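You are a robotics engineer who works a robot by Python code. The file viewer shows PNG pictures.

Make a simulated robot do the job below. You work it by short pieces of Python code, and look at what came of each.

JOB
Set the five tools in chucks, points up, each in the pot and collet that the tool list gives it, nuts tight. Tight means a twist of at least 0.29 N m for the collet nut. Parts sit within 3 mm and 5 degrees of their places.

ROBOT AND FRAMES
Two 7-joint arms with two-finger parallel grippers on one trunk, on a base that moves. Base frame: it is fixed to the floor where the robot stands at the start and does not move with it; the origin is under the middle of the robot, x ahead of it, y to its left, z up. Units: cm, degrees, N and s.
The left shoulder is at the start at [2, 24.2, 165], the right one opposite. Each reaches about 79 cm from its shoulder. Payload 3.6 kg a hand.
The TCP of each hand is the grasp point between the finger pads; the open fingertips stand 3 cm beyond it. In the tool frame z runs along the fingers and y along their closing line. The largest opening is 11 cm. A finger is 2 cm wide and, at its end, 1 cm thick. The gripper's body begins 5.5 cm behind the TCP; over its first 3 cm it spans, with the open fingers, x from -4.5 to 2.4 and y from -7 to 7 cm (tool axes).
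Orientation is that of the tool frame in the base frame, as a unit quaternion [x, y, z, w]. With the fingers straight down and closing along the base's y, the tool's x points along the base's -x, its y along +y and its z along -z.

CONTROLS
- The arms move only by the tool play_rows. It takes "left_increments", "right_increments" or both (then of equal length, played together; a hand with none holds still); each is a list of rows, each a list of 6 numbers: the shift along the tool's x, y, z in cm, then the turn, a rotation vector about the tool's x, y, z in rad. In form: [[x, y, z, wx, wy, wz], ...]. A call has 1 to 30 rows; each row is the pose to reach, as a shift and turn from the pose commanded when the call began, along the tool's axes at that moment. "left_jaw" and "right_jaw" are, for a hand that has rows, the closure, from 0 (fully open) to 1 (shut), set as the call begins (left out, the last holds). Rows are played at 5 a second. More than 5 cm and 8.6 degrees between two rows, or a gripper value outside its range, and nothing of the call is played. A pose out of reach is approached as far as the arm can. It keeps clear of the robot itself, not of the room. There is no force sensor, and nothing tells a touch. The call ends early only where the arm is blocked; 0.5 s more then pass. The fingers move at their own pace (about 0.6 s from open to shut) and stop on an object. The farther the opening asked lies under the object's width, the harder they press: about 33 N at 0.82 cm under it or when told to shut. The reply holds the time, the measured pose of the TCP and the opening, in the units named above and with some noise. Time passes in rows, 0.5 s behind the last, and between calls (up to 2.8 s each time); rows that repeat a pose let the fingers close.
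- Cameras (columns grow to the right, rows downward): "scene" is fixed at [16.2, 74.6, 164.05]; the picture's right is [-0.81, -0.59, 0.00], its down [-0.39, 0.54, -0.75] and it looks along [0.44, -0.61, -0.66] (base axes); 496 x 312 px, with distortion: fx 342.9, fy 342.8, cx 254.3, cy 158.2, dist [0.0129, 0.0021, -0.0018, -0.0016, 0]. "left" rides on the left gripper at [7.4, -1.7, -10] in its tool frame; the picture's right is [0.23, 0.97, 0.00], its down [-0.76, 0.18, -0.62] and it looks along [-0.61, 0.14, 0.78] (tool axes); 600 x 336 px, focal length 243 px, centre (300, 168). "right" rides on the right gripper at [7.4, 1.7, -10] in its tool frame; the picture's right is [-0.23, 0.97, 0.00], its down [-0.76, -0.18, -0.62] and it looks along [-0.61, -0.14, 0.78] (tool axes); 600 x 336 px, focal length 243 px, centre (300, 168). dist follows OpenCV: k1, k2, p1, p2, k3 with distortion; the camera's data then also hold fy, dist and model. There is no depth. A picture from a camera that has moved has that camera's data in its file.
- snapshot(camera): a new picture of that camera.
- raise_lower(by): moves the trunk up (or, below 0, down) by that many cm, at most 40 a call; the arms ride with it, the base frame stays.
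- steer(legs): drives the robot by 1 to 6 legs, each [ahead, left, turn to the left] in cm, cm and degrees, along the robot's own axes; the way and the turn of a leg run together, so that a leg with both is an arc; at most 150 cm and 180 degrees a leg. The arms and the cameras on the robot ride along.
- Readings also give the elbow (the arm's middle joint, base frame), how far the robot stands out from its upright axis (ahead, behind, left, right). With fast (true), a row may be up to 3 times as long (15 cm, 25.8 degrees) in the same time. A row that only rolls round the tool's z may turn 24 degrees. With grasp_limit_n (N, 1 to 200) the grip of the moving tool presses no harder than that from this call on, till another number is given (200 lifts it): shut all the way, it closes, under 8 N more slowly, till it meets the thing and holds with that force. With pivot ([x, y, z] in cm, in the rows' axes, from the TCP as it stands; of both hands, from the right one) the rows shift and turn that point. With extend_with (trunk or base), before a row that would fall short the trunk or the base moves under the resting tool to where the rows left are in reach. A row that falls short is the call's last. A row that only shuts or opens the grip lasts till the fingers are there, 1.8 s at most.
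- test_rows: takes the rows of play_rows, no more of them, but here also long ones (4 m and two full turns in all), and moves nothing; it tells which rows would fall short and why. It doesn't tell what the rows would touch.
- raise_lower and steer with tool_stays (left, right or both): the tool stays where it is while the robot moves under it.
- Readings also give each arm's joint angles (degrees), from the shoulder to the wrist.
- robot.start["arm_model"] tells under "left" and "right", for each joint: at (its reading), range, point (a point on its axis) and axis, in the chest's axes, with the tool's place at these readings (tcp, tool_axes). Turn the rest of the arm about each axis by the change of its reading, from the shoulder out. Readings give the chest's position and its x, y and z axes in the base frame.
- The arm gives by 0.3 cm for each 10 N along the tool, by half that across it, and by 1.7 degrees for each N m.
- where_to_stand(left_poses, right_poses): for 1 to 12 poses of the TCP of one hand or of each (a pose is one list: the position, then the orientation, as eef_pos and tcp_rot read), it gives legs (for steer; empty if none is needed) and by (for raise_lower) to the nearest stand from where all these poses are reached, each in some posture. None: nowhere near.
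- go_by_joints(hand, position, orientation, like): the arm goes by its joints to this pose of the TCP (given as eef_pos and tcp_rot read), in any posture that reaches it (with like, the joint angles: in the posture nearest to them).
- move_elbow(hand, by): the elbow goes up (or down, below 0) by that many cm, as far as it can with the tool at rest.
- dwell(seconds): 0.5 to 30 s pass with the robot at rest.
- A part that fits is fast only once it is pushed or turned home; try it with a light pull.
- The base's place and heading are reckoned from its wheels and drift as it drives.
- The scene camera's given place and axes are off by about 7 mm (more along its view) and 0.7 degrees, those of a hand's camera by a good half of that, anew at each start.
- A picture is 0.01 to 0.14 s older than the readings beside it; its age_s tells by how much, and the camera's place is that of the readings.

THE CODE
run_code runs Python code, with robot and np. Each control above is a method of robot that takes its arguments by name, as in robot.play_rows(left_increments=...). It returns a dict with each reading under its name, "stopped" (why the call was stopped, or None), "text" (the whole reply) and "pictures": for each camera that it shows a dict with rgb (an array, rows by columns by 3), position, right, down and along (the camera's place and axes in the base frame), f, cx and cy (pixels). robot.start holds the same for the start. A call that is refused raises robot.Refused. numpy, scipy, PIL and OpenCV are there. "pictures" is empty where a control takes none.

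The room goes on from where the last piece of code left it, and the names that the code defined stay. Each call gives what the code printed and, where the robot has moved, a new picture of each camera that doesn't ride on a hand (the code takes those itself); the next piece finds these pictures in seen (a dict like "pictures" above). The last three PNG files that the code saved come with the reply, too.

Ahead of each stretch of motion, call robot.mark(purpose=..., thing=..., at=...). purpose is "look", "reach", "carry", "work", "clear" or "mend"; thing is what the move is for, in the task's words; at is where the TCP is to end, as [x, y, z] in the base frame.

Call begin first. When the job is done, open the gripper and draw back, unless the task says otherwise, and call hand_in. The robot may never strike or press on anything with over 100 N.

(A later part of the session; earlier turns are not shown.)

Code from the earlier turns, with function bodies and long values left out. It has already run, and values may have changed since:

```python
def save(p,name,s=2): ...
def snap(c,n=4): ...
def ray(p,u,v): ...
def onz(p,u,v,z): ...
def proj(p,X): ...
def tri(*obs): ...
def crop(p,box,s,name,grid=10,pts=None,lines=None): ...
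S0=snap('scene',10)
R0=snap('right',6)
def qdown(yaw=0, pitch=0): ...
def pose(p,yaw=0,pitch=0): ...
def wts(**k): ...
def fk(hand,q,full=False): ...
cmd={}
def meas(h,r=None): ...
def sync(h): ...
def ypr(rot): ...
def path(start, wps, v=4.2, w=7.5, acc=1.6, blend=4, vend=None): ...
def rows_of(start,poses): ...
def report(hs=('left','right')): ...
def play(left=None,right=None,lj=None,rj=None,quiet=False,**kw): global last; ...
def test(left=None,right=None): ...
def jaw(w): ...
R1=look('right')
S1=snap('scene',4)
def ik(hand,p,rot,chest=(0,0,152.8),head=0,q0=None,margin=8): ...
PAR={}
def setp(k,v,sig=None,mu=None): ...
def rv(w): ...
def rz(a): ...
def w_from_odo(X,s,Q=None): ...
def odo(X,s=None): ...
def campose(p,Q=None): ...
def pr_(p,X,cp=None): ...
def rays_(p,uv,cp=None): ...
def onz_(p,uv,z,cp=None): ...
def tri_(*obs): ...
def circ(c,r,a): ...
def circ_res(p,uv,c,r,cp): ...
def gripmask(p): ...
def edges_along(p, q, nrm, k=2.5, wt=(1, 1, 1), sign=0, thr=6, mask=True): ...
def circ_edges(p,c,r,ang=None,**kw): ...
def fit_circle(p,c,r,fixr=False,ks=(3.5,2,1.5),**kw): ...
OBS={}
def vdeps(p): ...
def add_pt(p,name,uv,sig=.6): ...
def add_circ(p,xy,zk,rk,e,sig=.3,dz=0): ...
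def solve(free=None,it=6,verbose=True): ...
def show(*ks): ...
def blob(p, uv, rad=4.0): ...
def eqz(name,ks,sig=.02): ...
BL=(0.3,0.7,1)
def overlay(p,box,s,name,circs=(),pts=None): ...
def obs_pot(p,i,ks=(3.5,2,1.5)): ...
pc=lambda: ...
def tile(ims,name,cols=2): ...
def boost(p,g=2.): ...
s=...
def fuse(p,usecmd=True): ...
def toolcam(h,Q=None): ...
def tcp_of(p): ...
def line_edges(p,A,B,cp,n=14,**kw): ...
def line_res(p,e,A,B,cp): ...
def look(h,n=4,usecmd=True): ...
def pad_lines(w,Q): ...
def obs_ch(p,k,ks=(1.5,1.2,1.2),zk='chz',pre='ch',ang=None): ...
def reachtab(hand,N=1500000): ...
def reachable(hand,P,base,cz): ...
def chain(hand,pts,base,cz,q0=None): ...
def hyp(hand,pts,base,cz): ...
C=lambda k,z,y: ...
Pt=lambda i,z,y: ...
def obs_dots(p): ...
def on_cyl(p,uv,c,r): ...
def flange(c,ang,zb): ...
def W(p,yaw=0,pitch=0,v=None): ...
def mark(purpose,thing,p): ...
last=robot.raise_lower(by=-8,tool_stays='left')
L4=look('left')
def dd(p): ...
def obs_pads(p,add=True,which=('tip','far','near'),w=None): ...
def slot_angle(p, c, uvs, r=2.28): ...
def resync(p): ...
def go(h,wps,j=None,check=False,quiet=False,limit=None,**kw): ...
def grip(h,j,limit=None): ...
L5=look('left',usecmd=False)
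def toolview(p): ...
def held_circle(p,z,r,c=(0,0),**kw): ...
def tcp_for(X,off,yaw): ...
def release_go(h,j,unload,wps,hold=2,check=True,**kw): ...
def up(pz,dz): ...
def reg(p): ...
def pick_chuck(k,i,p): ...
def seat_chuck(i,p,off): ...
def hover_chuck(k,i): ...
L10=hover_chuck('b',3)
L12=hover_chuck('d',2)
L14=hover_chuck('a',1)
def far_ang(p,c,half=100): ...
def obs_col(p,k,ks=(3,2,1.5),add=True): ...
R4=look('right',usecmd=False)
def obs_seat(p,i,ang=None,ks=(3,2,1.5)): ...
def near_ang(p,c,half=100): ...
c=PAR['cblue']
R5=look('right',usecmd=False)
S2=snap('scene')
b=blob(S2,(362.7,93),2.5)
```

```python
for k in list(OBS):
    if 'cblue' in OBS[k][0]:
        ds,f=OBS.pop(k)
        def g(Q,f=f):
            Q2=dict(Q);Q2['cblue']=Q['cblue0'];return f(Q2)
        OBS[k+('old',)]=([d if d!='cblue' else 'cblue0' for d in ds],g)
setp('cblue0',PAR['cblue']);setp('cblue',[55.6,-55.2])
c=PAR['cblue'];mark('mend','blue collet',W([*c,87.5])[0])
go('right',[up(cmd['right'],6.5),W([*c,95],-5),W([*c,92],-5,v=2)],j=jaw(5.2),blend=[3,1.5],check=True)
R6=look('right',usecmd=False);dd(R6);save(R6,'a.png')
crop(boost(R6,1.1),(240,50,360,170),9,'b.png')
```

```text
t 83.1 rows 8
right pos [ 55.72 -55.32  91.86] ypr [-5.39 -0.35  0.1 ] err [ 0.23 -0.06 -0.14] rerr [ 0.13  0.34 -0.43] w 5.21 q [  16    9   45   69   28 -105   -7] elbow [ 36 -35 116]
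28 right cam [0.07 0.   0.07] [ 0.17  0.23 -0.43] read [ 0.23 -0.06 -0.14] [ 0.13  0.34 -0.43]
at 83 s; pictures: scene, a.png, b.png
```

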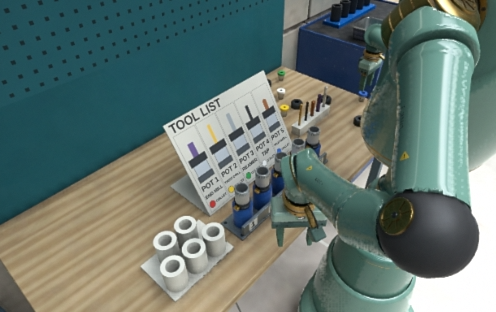

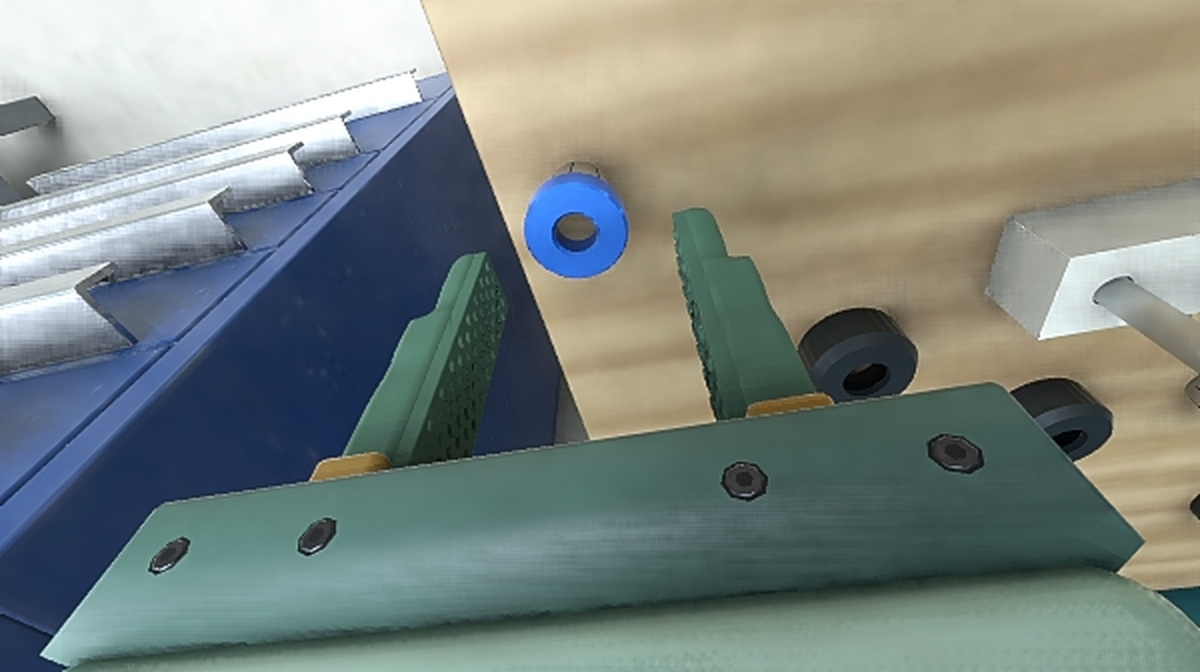

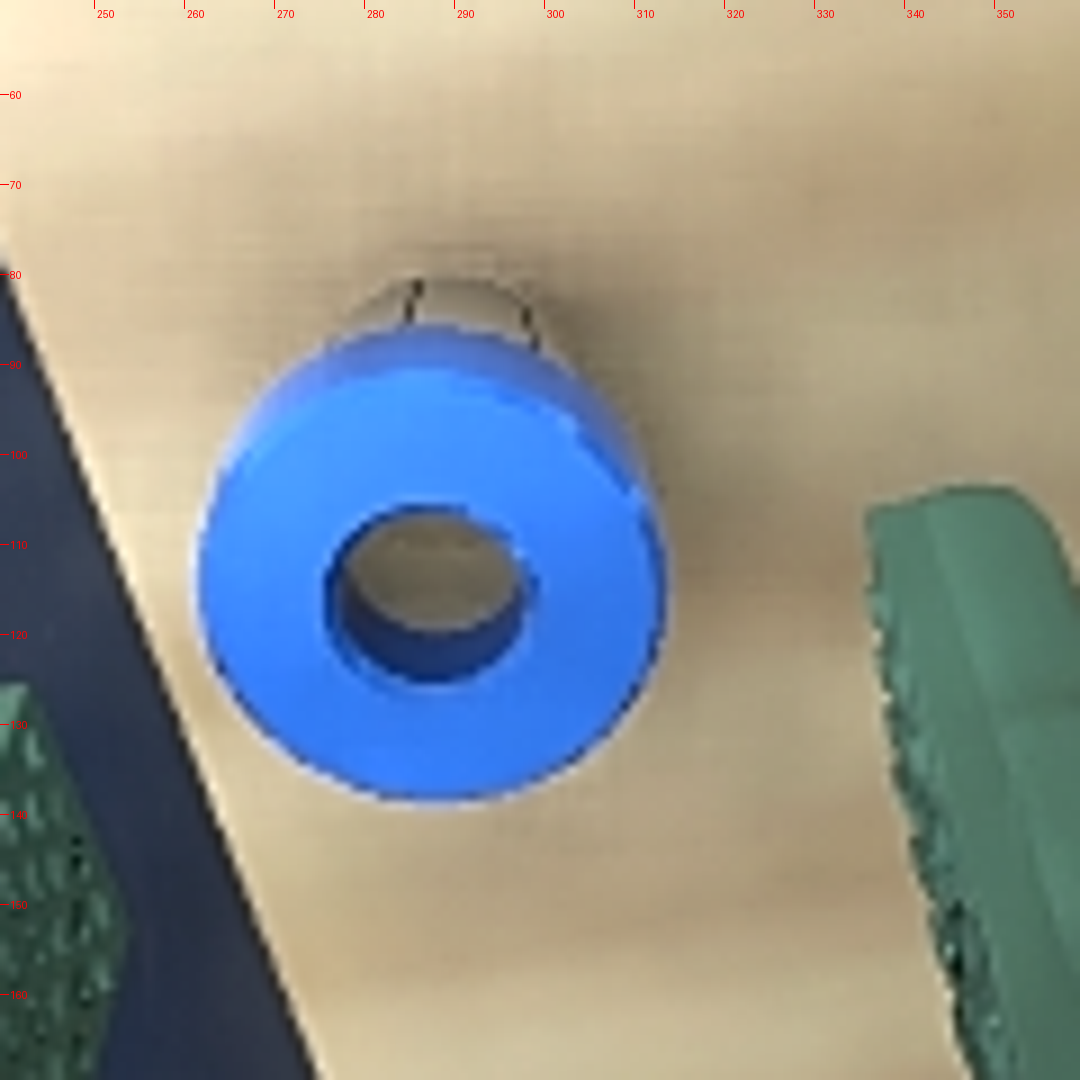

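```python
PAR['cblue']=onz_(R6,(287.3,115.5),PAR['colz'][0])[:2]
e=obs_col(R6,'blue');solve(['cblue']);c=PAR['cblue'];print(c)
resync(R6)
go('right',[W([*c,87.5],-5,v=1.5)])
R7=look('right',usecmd=False);dd(R7)
f=fit_circle(R7,[*c,86.15],1.778,wt=None,ang=np.r_[-55:56:4],mask=False);print(f[0],f[1],f[3],'tcp',tcp_of(R7)[0])
crop(R7,(220,70,370,200),7,'a.png',pts=f[2])
```

```text
28 blue [ 56.11 -55.74  86.15] 1.785 41 0.14
rms 0.25 worst [(0.2, (28, 'cblue', 'colr'))]
[ 56.12 -55.75]
t 84.3 rows 4
right pos [ 55.99 -55.83  87.43] ypr [-4.93  0.12 -0.22] err [-0.02 -0.03 -0.07] rerr [-0.23 -0.1   0.03] w 5.21 q [ 17  14  41  55  26 -90 -11] elbow [ 36 -37 116]
29 right cam [-0.01 -0.1   0.01] [-0.04 -0.09 -0.02] read [-0.02 -0.03 -0.07] [-0.23 -0.1   0.03]
[ 56.   -55.86  86.15] 1.801866600785833 0.19754061996193803 tcp [ 56.11 -55.81  87.47]
at 84 s; pictures: scene, a.png
```

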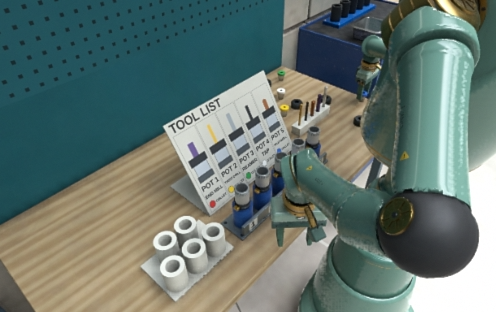

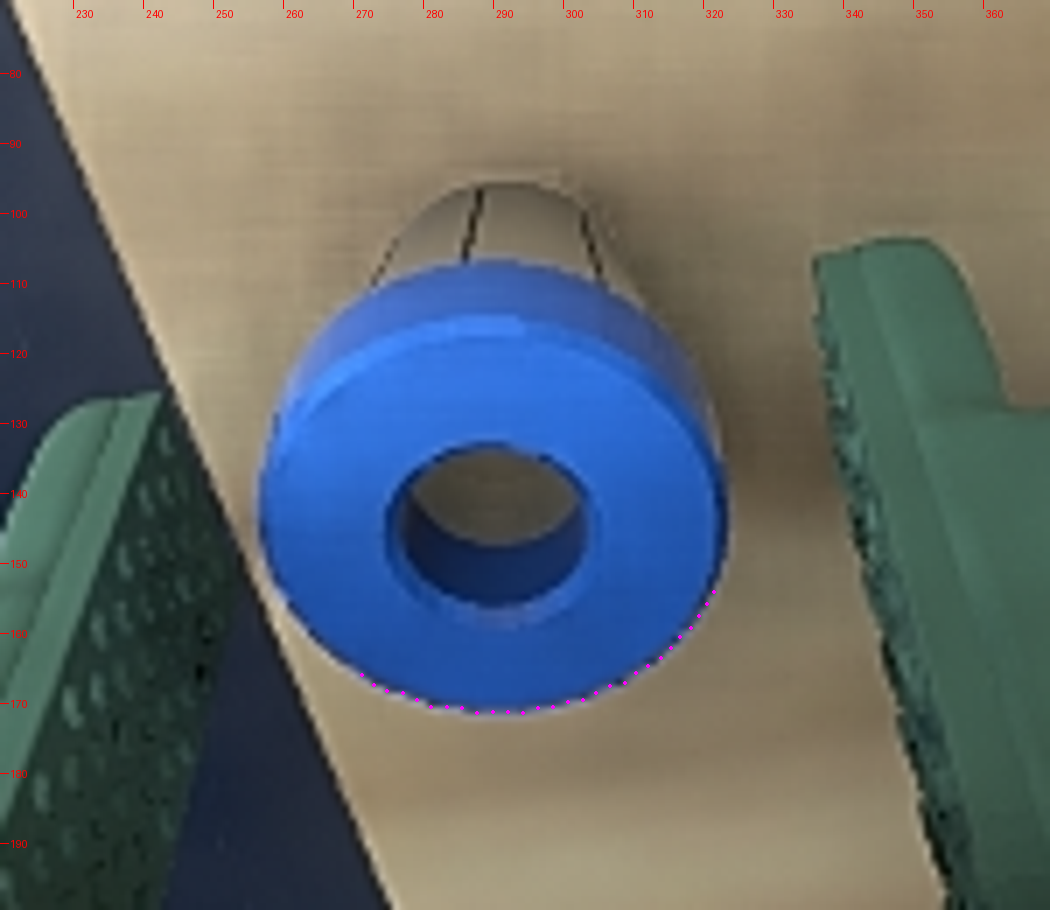

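```python
grip('right',jaw(3.1),limit=7.5)
R8=look('right',usecmd=False)
crop(R8,(220,70,370,200),7,'a.png')
```

```text
t 85.8 rows 1
right pos [ 56.04 -55.77  87.34] ypr [-4.93  0.01 -0.23] err [ 0.03  0.03 -0.16] rerr [-0.23  0.01  0.03] w 3.5 q [ 17  14  41  55  26 -90 -11] elbow [ 36 -37 116]
at 86 s; pictures: scene, a.png
```

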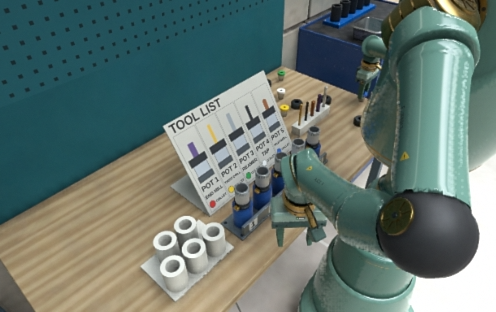

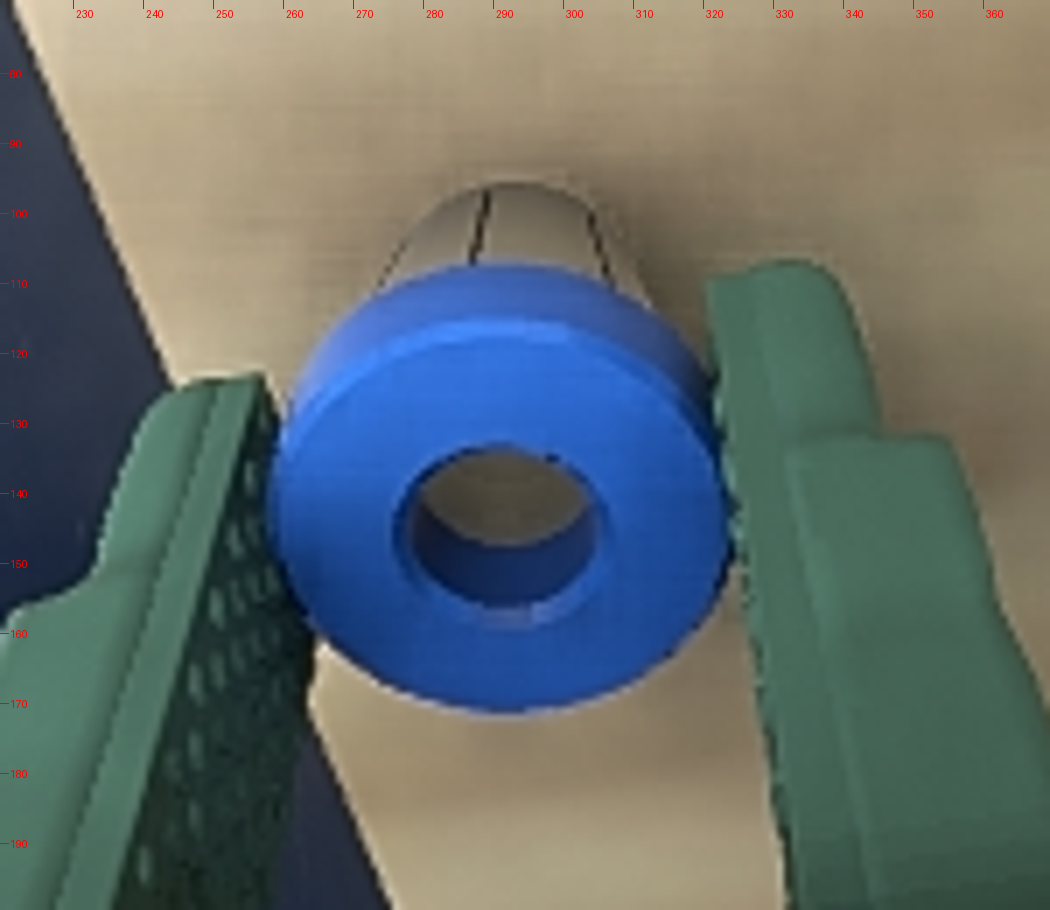

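```python
s=PAR['s_5'];mark('carry','blue collet',W([*s,100])[0])
go('right',[W([*c,95],-5,v=2.5),W([s[0]-.5,s[1]-12,106],0),W([*s,106],0),W([*s,103.6],0,v=1.5)],blend=[3.5,4,1.2],check=True)
R9=look('right',usecmd=False);dd(R9);save(R9,'a.png')
hc=held_circle(R9,-1.3,1.778,wt=None,ks=(3,2,1.5),mask=False,ang=np.r_[-55:56:4]);print(hc[0],hc[1],hc[3])
overlay(R9,(220,50,370,200),7,'b.png',[([*PAR['s_5'],96.85],1.62),([*PAR['s_5'],96.85],2.0)],hc[2])
```

```text
t 91.6 rows 19
right pos [ 53.72  -6.99 103.5 ] ypr [0.34 0.11 0.11] err [-0.17  0.28 -0.1 ] rerr [ 0.11 -0.11  0.3 ] w 3.47 q [  31   15  -66  105   80 -128  116] elbow [ 43 -33 119]
31 right cam [-0.3   0.12 -0.05] [ 0.15 -0.13  0.36] read [-0.17  0.28 -0.1 ] [ 0.11 -0.11  0.3 ]
[-0.04  0.02 -1.3 ] 1.7724055964254384 0.1246258771964789
at 92 s; pictures: scene, a.png, b.png
```

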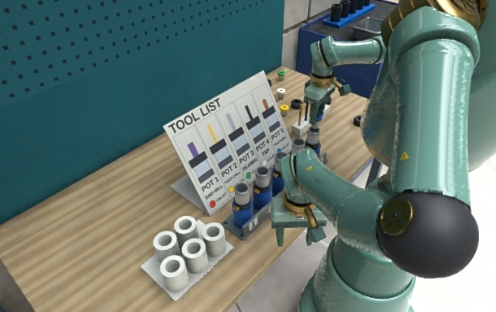

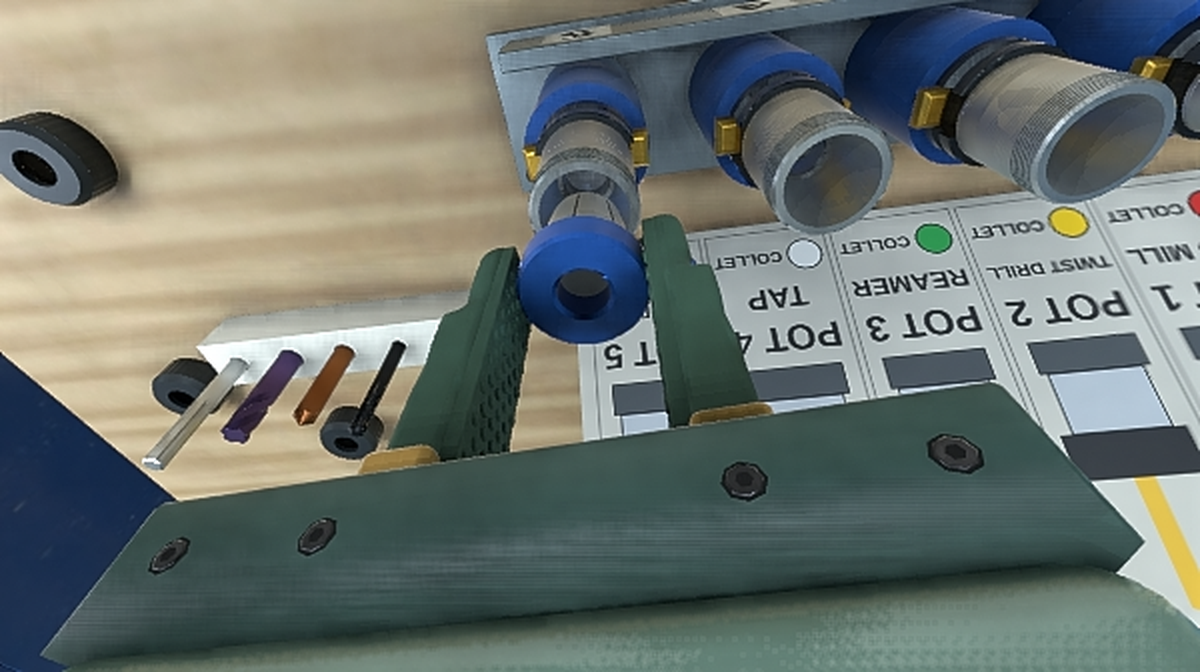

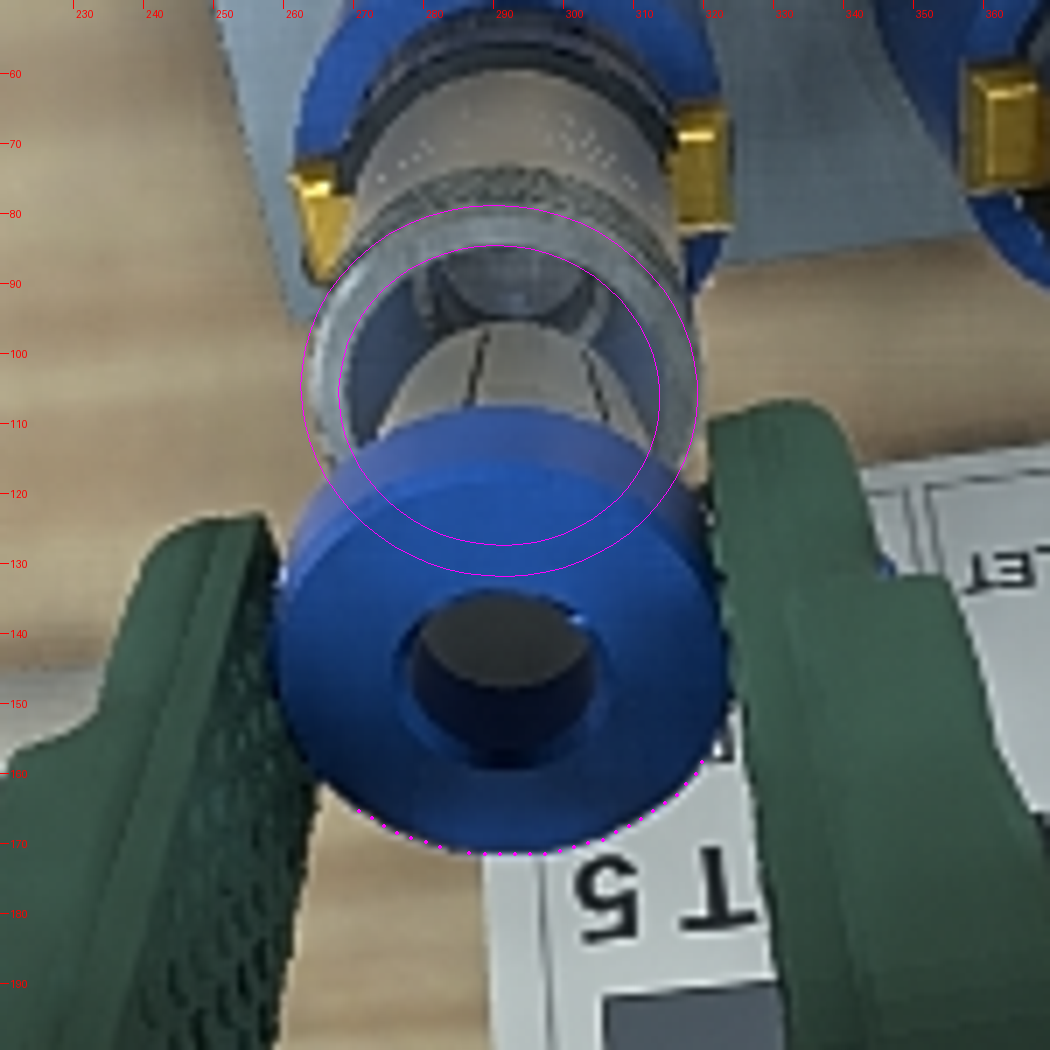

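```python
obs_seat(R9,5,ang=near_ang(R9,PAR['s_5'],85));obs_seat(R9,4);obs_seat(R9,3);obs_dots(R9)
solve();show('sz','s_5','s_4','s_3','cam_right','v%d'%R9['id'],'s1')
resync(R9);off=np.array([hc[0][0],hc[0][1],0])
T=tcp_for([*PAR['s_5'],100.05],off,0)
go('right',[W(T+[0,0,2],0,v=1.2),W(T,0,v=1)],blend=.6)
R10=look('right',usecmd=False);dd(R10)
overlay(R10,(220,50,370,200),7,'b.png',[([*PAR['s_5'],96.85],1.62),([*PAR['s_5'],96.85],2.0)])
crop(boost(R9,1.3),(60,150,230,245),7,'a.png')
```

```text
31 5 [54.06 -7.14 96.85] 1.624 39 0.17
31 4 [54.76  1.35 96.85] 1.624 48 0.17
31 3 [55.44  9.9  96.85] 1.624 48 0.13
31 dyel [0.54 0.71]; 31 dgrn [0.46 0.65]; 
rms 0.29 worst [(0.8, (-2, 'blutop')), (0.7, (1, 'blockd')), (0.7, (3, 'blutop')), (0.6, (-1, 'drillbase')), (0.6, (-1, 'drilltip'))]
  sz [96.824] +- [0.044]
  s_5 [54.034, -7.174] +- [0.054, 0.049]
  s_4 [54.733, 1.357] +- [0.051, 0.046]
  s_3 [55.412, 9.933] +- [0.051, 0.049]
  cam_right [-0.185, 0.266, -0.166, 0.378, 0.003, 0.627] +- [0.07, 0.053, 0.039, 0.014, 0.035, 0.045]
  v31 [-0.025, 0.021, 0.007, -0.039, -0.014, -0.021] +- [0.054, 0.057, 0.054, 0.035, 0.038, 0.049]
  s1 [0.147, 0.08, -0.044] +- [0.047, 0.048, 0.043]
t 92.7 rows 4
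right pos [ 54.06  -7.24 100.04] ypr [-0.11  0.11  0.11] err [ 0.13  0.01 -0.01] rerr [ 0.11 -0.11 -0.16] w 3.47 q [  29   15  -66   99   72 -120  108] elbow [ 41 -33 118]
32 right cam [-0.05 -0.08  0.12] [ 0.08 -0.12 -0.2 ] read [ 0.13  0.01 -0.01] [ 0.11 -0.11 -0.16]
at 93 s; pictures: scene, b.png, a.png
```

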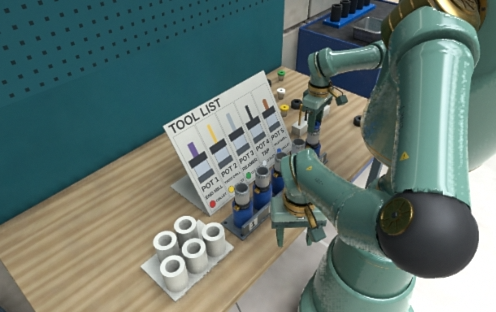

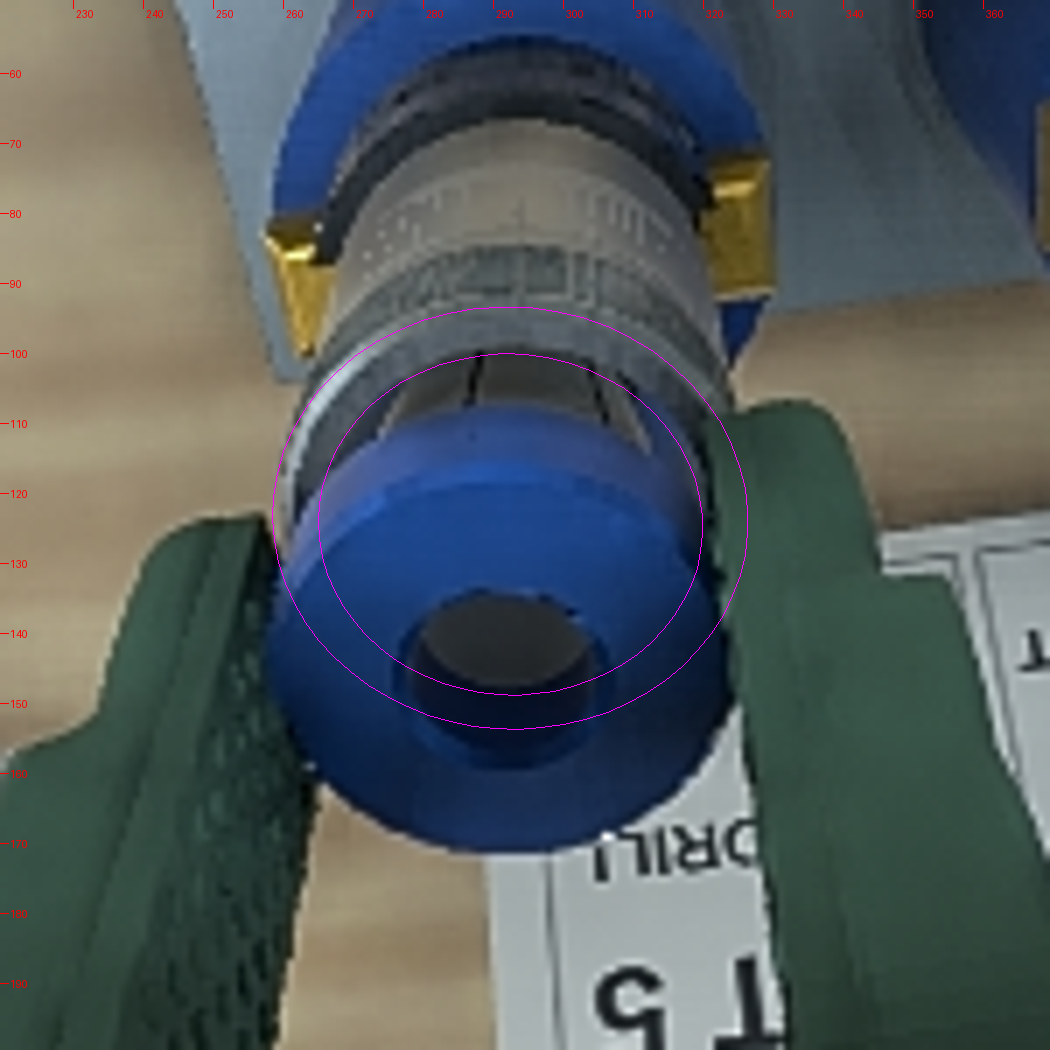

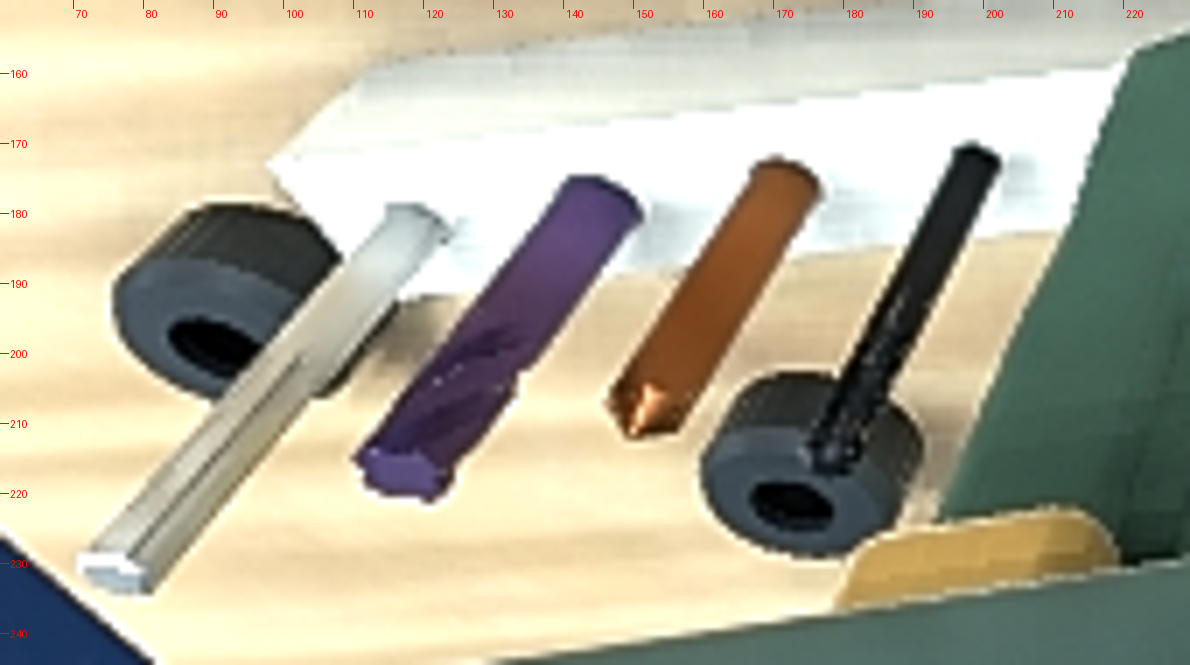

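```python
mark('clear','blue collet',cmd['right'][0])
grip('right',jaw(4.4),limit=200)
R11=look('right',usecmd=False)
for z in (97.5,97.7,97.9):
    f=fit_circle(R11,[*PAR['s_5'],z],1.778,wt=None,ang=np.r_[-70:71:4],mask=False,ks=(4,2,1.5));print(f[0],f[1],f[3])
overlay(R11,(220,50,370,200),7,'b.png',[([*PAR['s_5'],96.85],2.0)],f[2])
TP={'reamer':([(R9,(76.3,231.3)),(R1,(328.8,130)),(S1,(325.3,86.5))],[(R9,(119,181.5)),(R1,(325,107)),(R0,(234,213))]),
'mill':([(R9,(117,217.3)),(R1,(351.7,120.3))],[(R9,(145.3,178)),(R1,(345.5,102)),(R0,(251,211))]),
'spot':([(R9,(150,210.5)),(R1,(374.5,113.7))],[(R9,(172,175)),(R1,(367,97.7)),(R0,(268.5,209.5))]),
'tap':([(R9,(179,215)),(S0,(307,101.7))],[(R9,(199,172.3)),(R1,(389,94)),(R0,(286.3,207.5))])}
TOOL={'drill':(PAR['drilltip'].copy(),PAR['drillbase'].copy())}
for k,(a,b) in TP.items(): TOOL[k]=(tri_(*a),tri_(*b))
for k,v in TOOL.items(): print(k,v)
```

```text
t 93.3 rows 1
right pos [ 54.04  -7.29 100.  ] ypr [-0.11  0.34  0.  ] err [ 0.11 -0.04 -0.05] rerr [ 0.   -0.34 -0.16] w 4.39 q [  29   15  -66   99   72 -120  108] elbow [ 41 -33 118]
[54.17 -7.22 97.5 ] 1.8064934925611367 0.18760642443164569
[54.05 -7.19 97.7 ] 1.7761965833326379 0.18768463837148597
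[53.94 -7.16 97.9 ] 1.746190647240447 0.1878008769408783
drill (array([ 66.37, -20.22,  94.79]), array([ 66.48, -20.21,  85.65]))
reamer (array([ 65.19, -36.98,  94.64]), array([ 65.04, -36.87,  85.67]))
mill (array([ 65.48, -32.74,  92.88]), array([ 65.33, -32.72,  85.57]))
spot (array([ 65.8 , -28.64,  92.25]), array([ 65.69, -28.52,  85.6 ]))
tap (array([ 65.96, -24.03,  93.92]), array([ 66.15, -24.35,  85.54]))
at 93 s; pictures: scene, b.png
```

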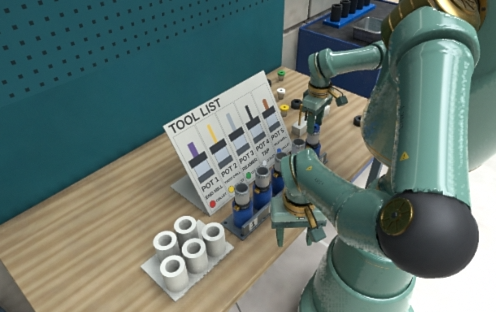

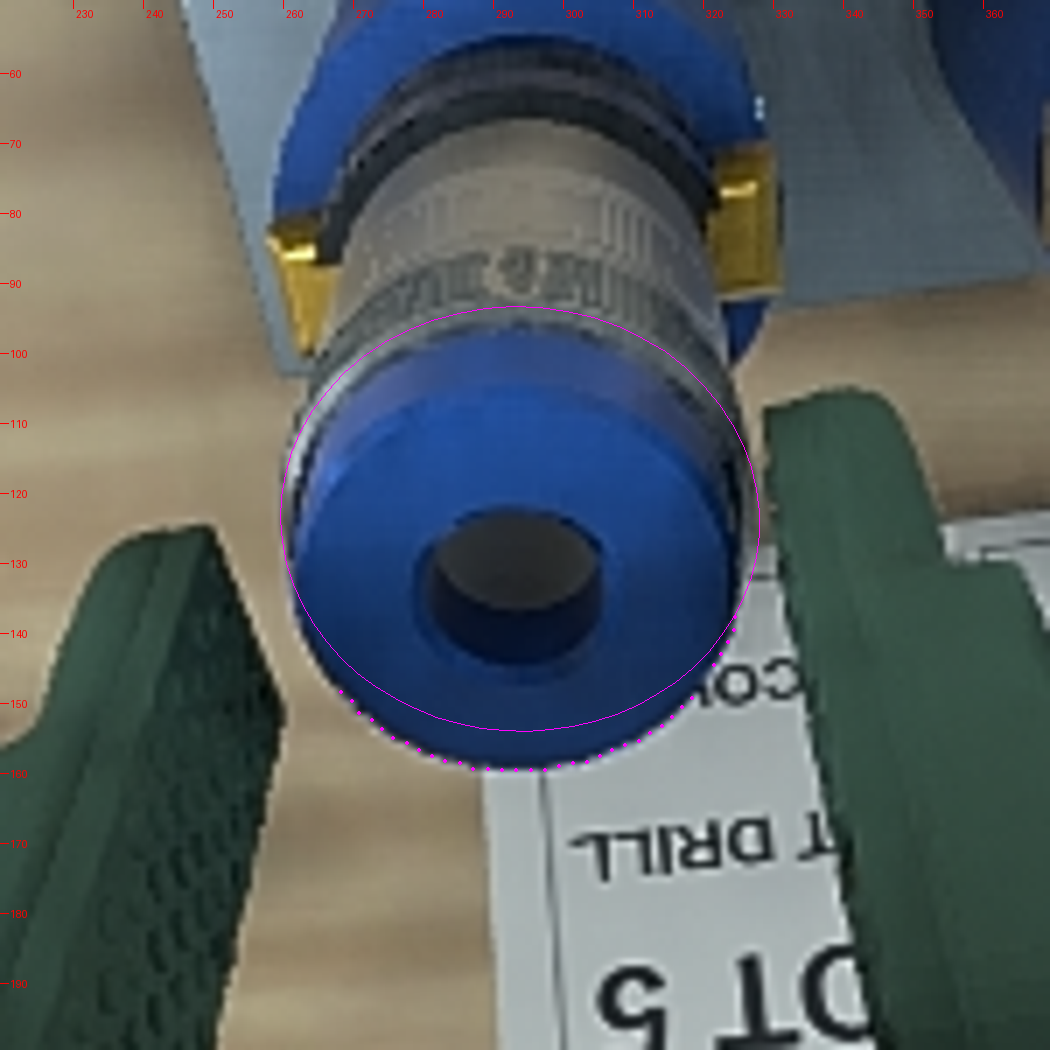

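```python
tile([crop(boost(p,2.2),(270,85,325,130),12,None,5) for p in (L4,L10,L12,L14)],'a.png')
for p,k,uvs in ((L4,'c',[(284,95),(296.5,109.5),(308.7,97)]),(L14,'a',[(280.8,98),(293.5,111.5),(305.8,100)])):
    for z in np.arange(90.5,95,.5):
        X=onz_(p,np.array(uvs),z)[:,:2]-PAR['ch'+k];print(z,np.linalg.norm(X,axis=1))
```

```text
90.5 [1.66 2.54 1.67]
91.0 [1.51 2.32 1.51]
91.5 [1.37 2.09 1.36]
92.0 [1.25 1.86 1.22]
92.5 [1.15 1.63 1.1 ]
93.0 [1.08 1.4  1.  ]
93.5 [1.04 1.17 0.95]
94.0 [1.04 0.94 0.93]
94.5 [1.08 0.72 0.95]
90.5 [1.75 2.58 1.8 ]
91.0 [1.58 2.34 1.62]
91.5 [1.42 2.11 1.45]
92.0 [1.27 1.87 1.29]
92.5 [1.14 1.63 1.15]
93.0 [1.04 1.39 1.04]
93.5 [0.98 1.15 0.96]
94.0 [0.96 0.91 0.92]
94.5 [0.98 0.68 0.93]
at 93 s; pictures: a.png
```

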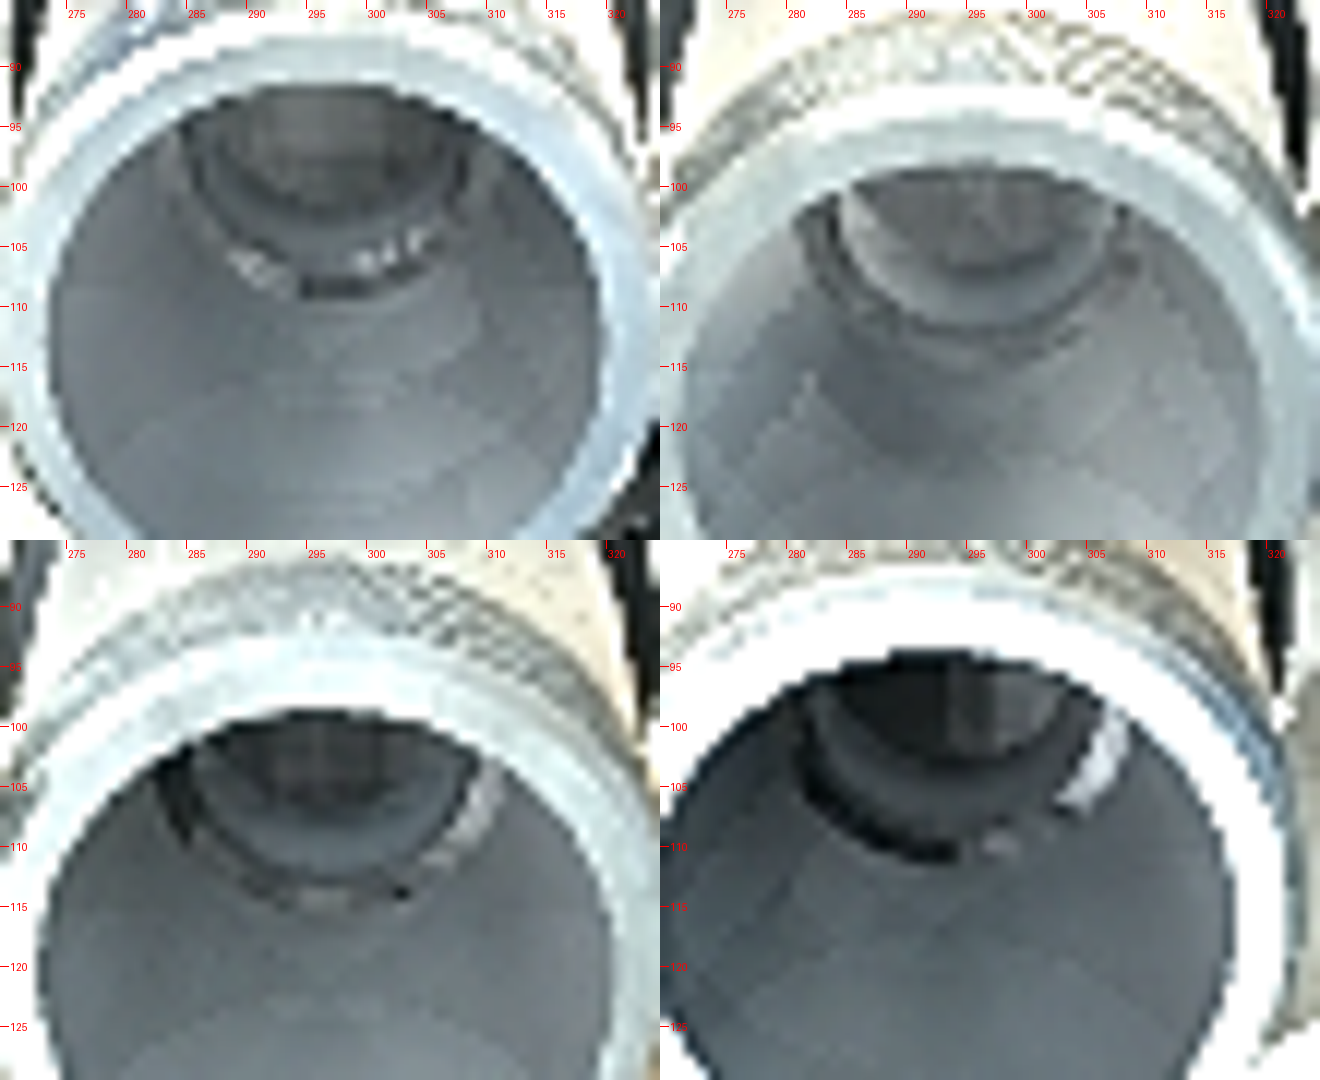

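```python
A=PAR['dred'];B=PAR['dblu'];Cc=np.array([77.3,-11.3,108.9]);nb=np.cross(B-A,Cc-A);nb/=np.linalg.norm(nb)
def onb(p,uv):
    o,d=rays_(p,uv);d=d[0];return o+d*((A-o)@nb)/(d@nb)
D=lambda p,a,b:round(float(np.linalg.norm(onb(p,a)-onb(p,b))),2)
print('spot: nut w',D(L5,(516,70),(468,138.5)),'nut h',D(L5,(516,70),(551,82)),'stick',D(L5,(520.5,121.5),(577,144)),'dia',D(L5,(528,111.5),(513,131.5)),'body+flange',D(L5,(455,51.5),(516,70)))
for n,a,b in (('mill',(196,155.6),(189.8,143)),('drill',(215.3,142.3),(207.7,123.8)),('reamer',(233.7,130),(227,112.7)),('tap',(251.3,119),(245.7,105)),('spot',(267,108.8),(263.3,98.5))): print(n,D(S0,a,b))
```

```text
spot: nut w 6.19 nut h 2.4 stick 3.55 dia 1.72 body+flange 5.24
mill 4.14
drill 6.06
reamer 5.85
tap 4.98
spot 3.75
at 93 s; pictures: none, as the robot has not moved
```

```python
resync(R11)
tip,base=TOOL['spot'];c=(tip[:2]+base[:2])/2
mark('reach','spot drill',W([*c,92])[0])
go('right',[up(cmd['right'],4.5),W([*c,102],-4.6),W([*c,97],-4.6,v=2)],blend=[2,2.5],check=True,j=None)
R12=look('right',usecmd=False);dd(R12);save(R12,'a.png')
crop(boost(R12,1.1),(200,30,390,170),7,'b.png')
```

```text
t 96.3 rows 12
right pos [ 65.69 -28.72  96.93] ypr [-4.36 -0.33 -0.24] err [ 0.07 -0.09 -0.07] rerr [-0.22  0.35  0.2 ] w 4.39 q [  30   31  -47   82   73 -101   69] elbow [ 41 -42 121]
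34 right cam [-0.11 -0.16 -0.17] [-0.08  0.3   0.12] read [ 0.07 -0.09 -0.07] [-0.22  0.35  0.2 ]
at 96 s; pictures: scene, a.png, b.png
```

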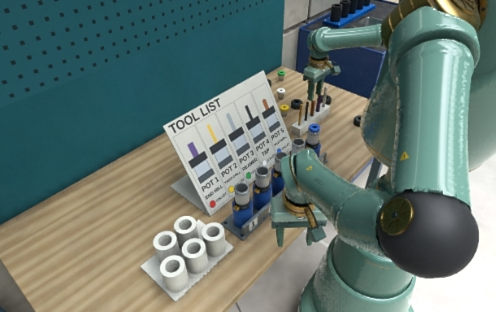

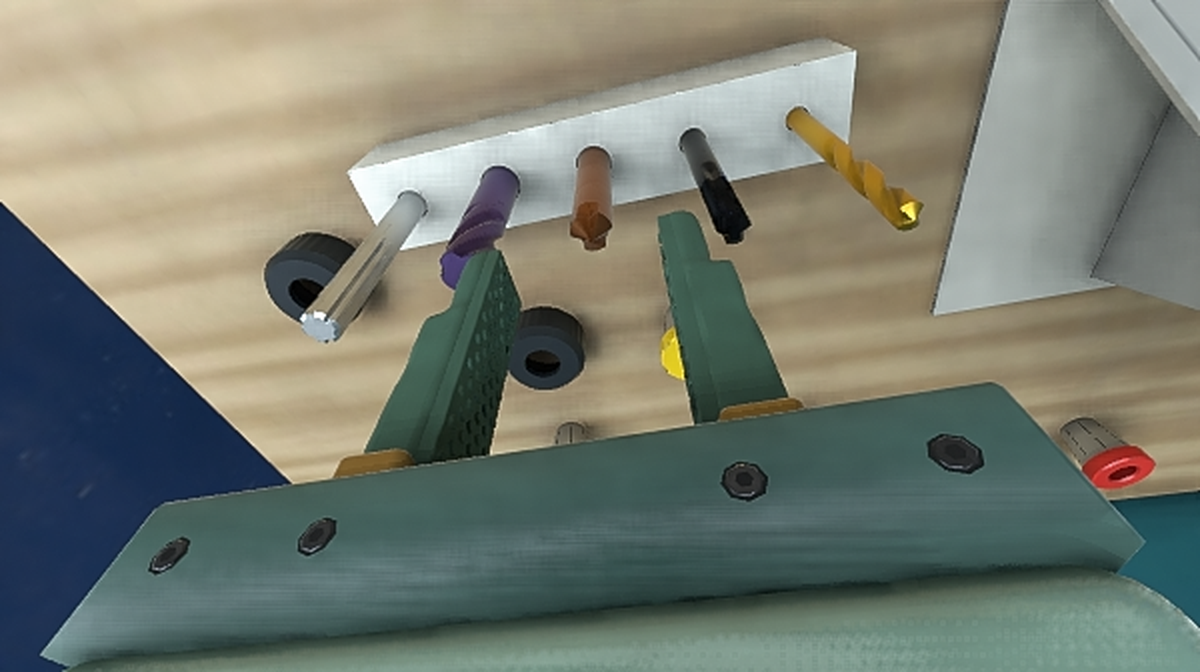

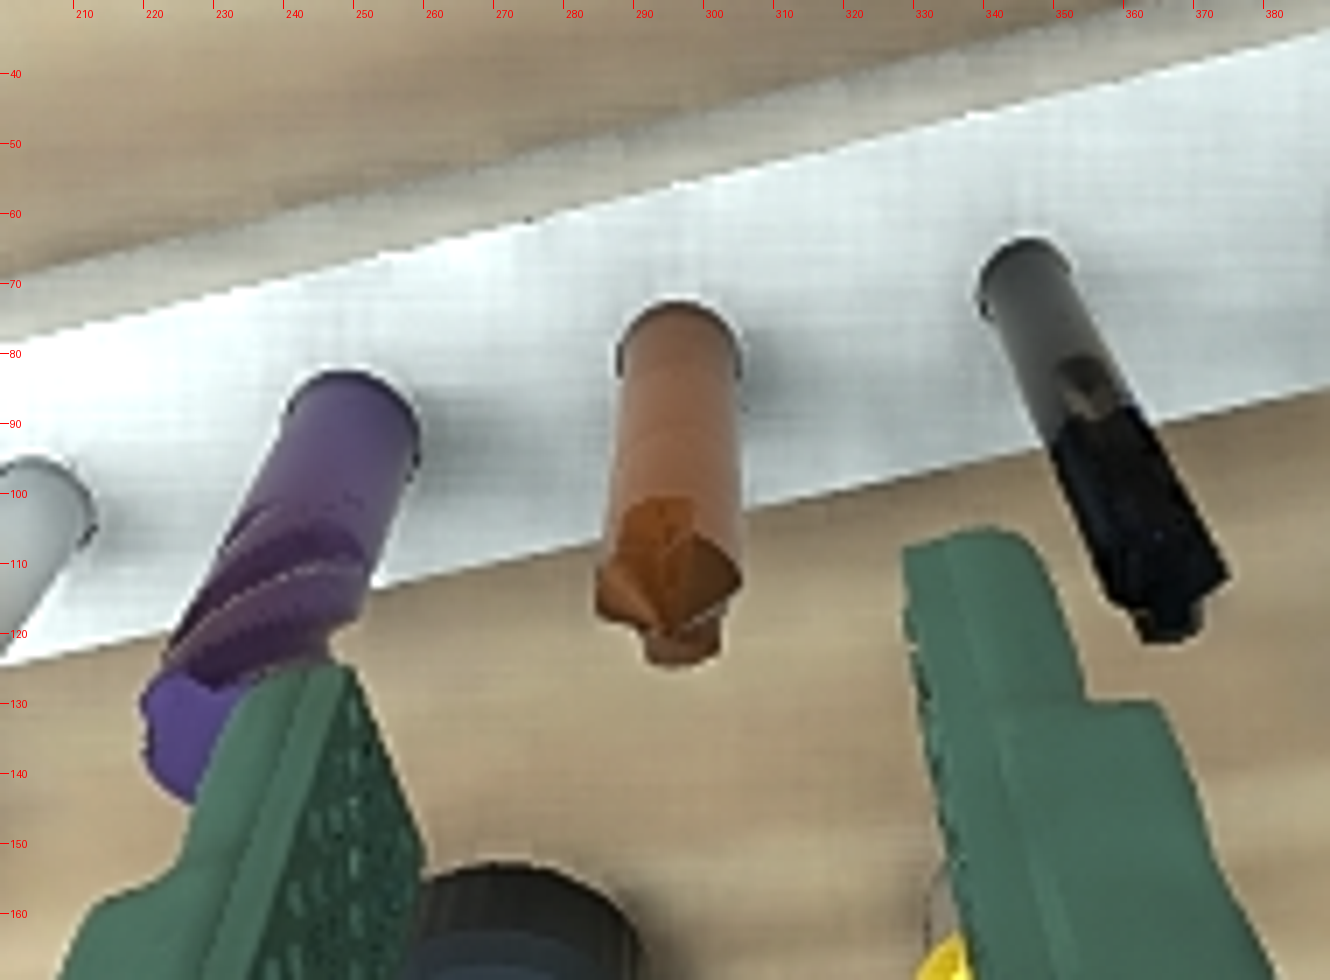

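```python
lib3=r'''
def sil_edges(p,A,B,r,n=14,k=2.5,thr=8,mask=True,sides=(-1,1),wt=None):
    o,_=campose(p);A=np.array(A,float);B=np.array(B,float);a=(B-A)/np.linalg.norm(B-A)
    d=(o-A)-a*((o-A)@a);D=np.linalg.norm(d);d/=D;s=np.cross(a,d);out=[]
    for sg in sides:
        off=r*(d*r/D+sg*s*np.sqrt(1-(r/D)**2));q=pr_(p,np.linspace(A+off,B+off,n));t=q[-1]-q[0];t/=np.linalg.norm(t)
        out.append(edges_along(p,q,np.tile([t[1],-t[0]],(n,1)),k=k,wt=wt,thr=thr,mask=mask))
    return np.vstack(out)
def sil_res(p,e,A,B,r,cp=None):
    o,d=rays_(p,e,cp);a=np.array(B,float)-A;n=np.cross(d,a);n/=np.linalg.norm(n,axis=1)[:,None]
    return (np.abs(n@(np.array(A)-o))-r)*243/np.linalg.norm((np.array(A)+B)/2-o)
def sil_lines(p,A,B,r):
    o,_=campose(p);A=np.array(A,float);B=np.array(B,float);a=(B-A)/np.linalg.norm(B-A)
    d=(o-A)-a*((o-A)@a);D=np.linalg.norm(d);d/=D;s=np.cross(a,d)
    return [pr_(p,np.array([A,B])+r*(d*r/D+sg*s*np.sqrt(1-(r/D)**2))) for sg in(-1,1)]
'''
exec(lib3)
add_pt(R12,'drilltip',(455.3,106),.7);add_pt(R12,'blockc',(428.3,25.7),.7);add_pt(R12,'blockd',(173.5,85.7),.7);obs_col(R12,'red')
TR={'spot':.6,'mill':.68,'reamer':.5,'tap':.45,'drill':.35}
setp('blkz',85.6);OBS[('eq','blkz')]=(['blkz','blockc'],lambda Q:(Q['blkz']-Q['blockc'][2])/.03)
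pts=[]
for k,(tip,base) in TOOL.items():
    setp('tb_'+k,base[:2]);setp('tt_'+k,[0,0],.015);setp('tr_'+k,TR[k]);setp('th_'+k,TR[k]+.07)
def axis(k,z,Q=None):
    Q=Q or PAR;return np.r_[Q['tb_'+k]+Q['tt_'+k]*(z-85.6),z]
def obs_tool(p,k,z0=86.3,z1=88.6,kk=2.5,hole=True):
    e=sil_edges(p,axis(k,z0),axis(k,z1),PAR['tr_'+k][0],k=kk)
    if len(e)>=14:
        OBS[(p['id'],'sil',k)]=(vdeps(p)+['tb_'+k,'tt_'+k,'tr_'+k],lambda Q:sil_res(p,e,axis(k,z0,Q),axis(k,z1,Q),Q['tr_'+k][0],campose(p,Q))/.5)
    if hole:
        f=fit_circle(p,np.r_[PAR['tb_'+k],PAR['blkz']],PAR['th_'+k][0],fixr=True,ks=(kk,1.5),sign=1,ang=near_ang(p,PAR['tb_'+k],70))
        if f: add_circ(p,'tb_'+k,'blkz','th_'+k,f[2],sig=.4);e=np.vstack([e,f[2]])
    return e
for it in range(2):
    pts=[obs_tool(R12,k,kk=3 if it==0 else 1.6) for k in TOOL]
    for k in('spot','mill','reamer','tap'): obs_tool(R9,k,z0=86.3,z1=88.5 if k!='reamer' else 88,kk=2 if it==0 else 1.5,hole=False)
    solve()
for k in TOOL: print(k,PAR['tb_'+k],np.degrees(PAR['tt_'+k]),PAR['tr_'+k].round(3),PAR['th_'+k].round(3))
show('blkz','v%d'%R12['id'],'drilltip','cred')
print('spot tip',tri_((R12,(294.8,119.3)),(R9,(150,210.5)),(R1,(374.5,113.7))),'reamer',tri_((R12,(160.5,163)),(R9,(76.3,231.3)),(R1,(328.8,130))),'tap',tri_((R12,(366,113)),(R9,(179,215))))
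crop(boost(R12,1.1),(140,30,470,180),4,'b.png',pts=np.vstack(pts),lines=[l for k in TOOL for l in sil_lines(R12,axis(k,85.6),axis(k,TOOL[k][0][2]-.4),PAR['tr_'+k][0])])
```

```text
34 red [96.22 -0.47 86.23] 1.792 40 0.19
rms 0.78 worst [(6.0, (34, 'sil', 'mill')), (5.4, (34, 'sil', 'spot')), (4.2, (34, 'sil', 'reamer')), (3.6, (34, 'sil', 'tap')), (2.8, (34, 'sil', 'drill'))]
rms 0.78 worst [(6.2, (34, 'sil', 'mill')), (5.2, (34, 'sil', 'spot')), (4.2, (34, 'sil', 'reamer')), (3.6, (34, 'sil', 'tap')), (2.8, (34, 'sil', 'drill'))]
drill [ 66.35 -20.2 ] [-0.17 -0.69] [0.33] [0.43]
reamer [ 64.97 -36.8 ] [-0.34  0.59] [0.52] [0.64]
mill [ 65.29 -32.59] [-1.33  1.55] [0.68] [0.77]
spot [ 65.68 -28.51] [-0.9   0.26] [0.6] [0.74]
tap [ 66.04 -24.34] [-0.24  0.06] [0.43] [0.55]
  blkz [86.012] +- [0.092]
  v34 [-0.018, 0.05, -0.104, -0.023, 0.049, 0.091] +- [0.055, 0.054, 0.051, 0.041, 0.044, 0.046]
  drilltip [66.311, -20.155, 95.083] +- [0.073, 0.059, 0.084]
  cred [96.264, -0.484] +- [0.12, 0.103]
spot tip [ 65.79 -28.63  92.46] reamer [ 65.07 -36.96  94.83] tap [ 66.14 -24.32  93.67]
at 96 s; pictures: b.png
```

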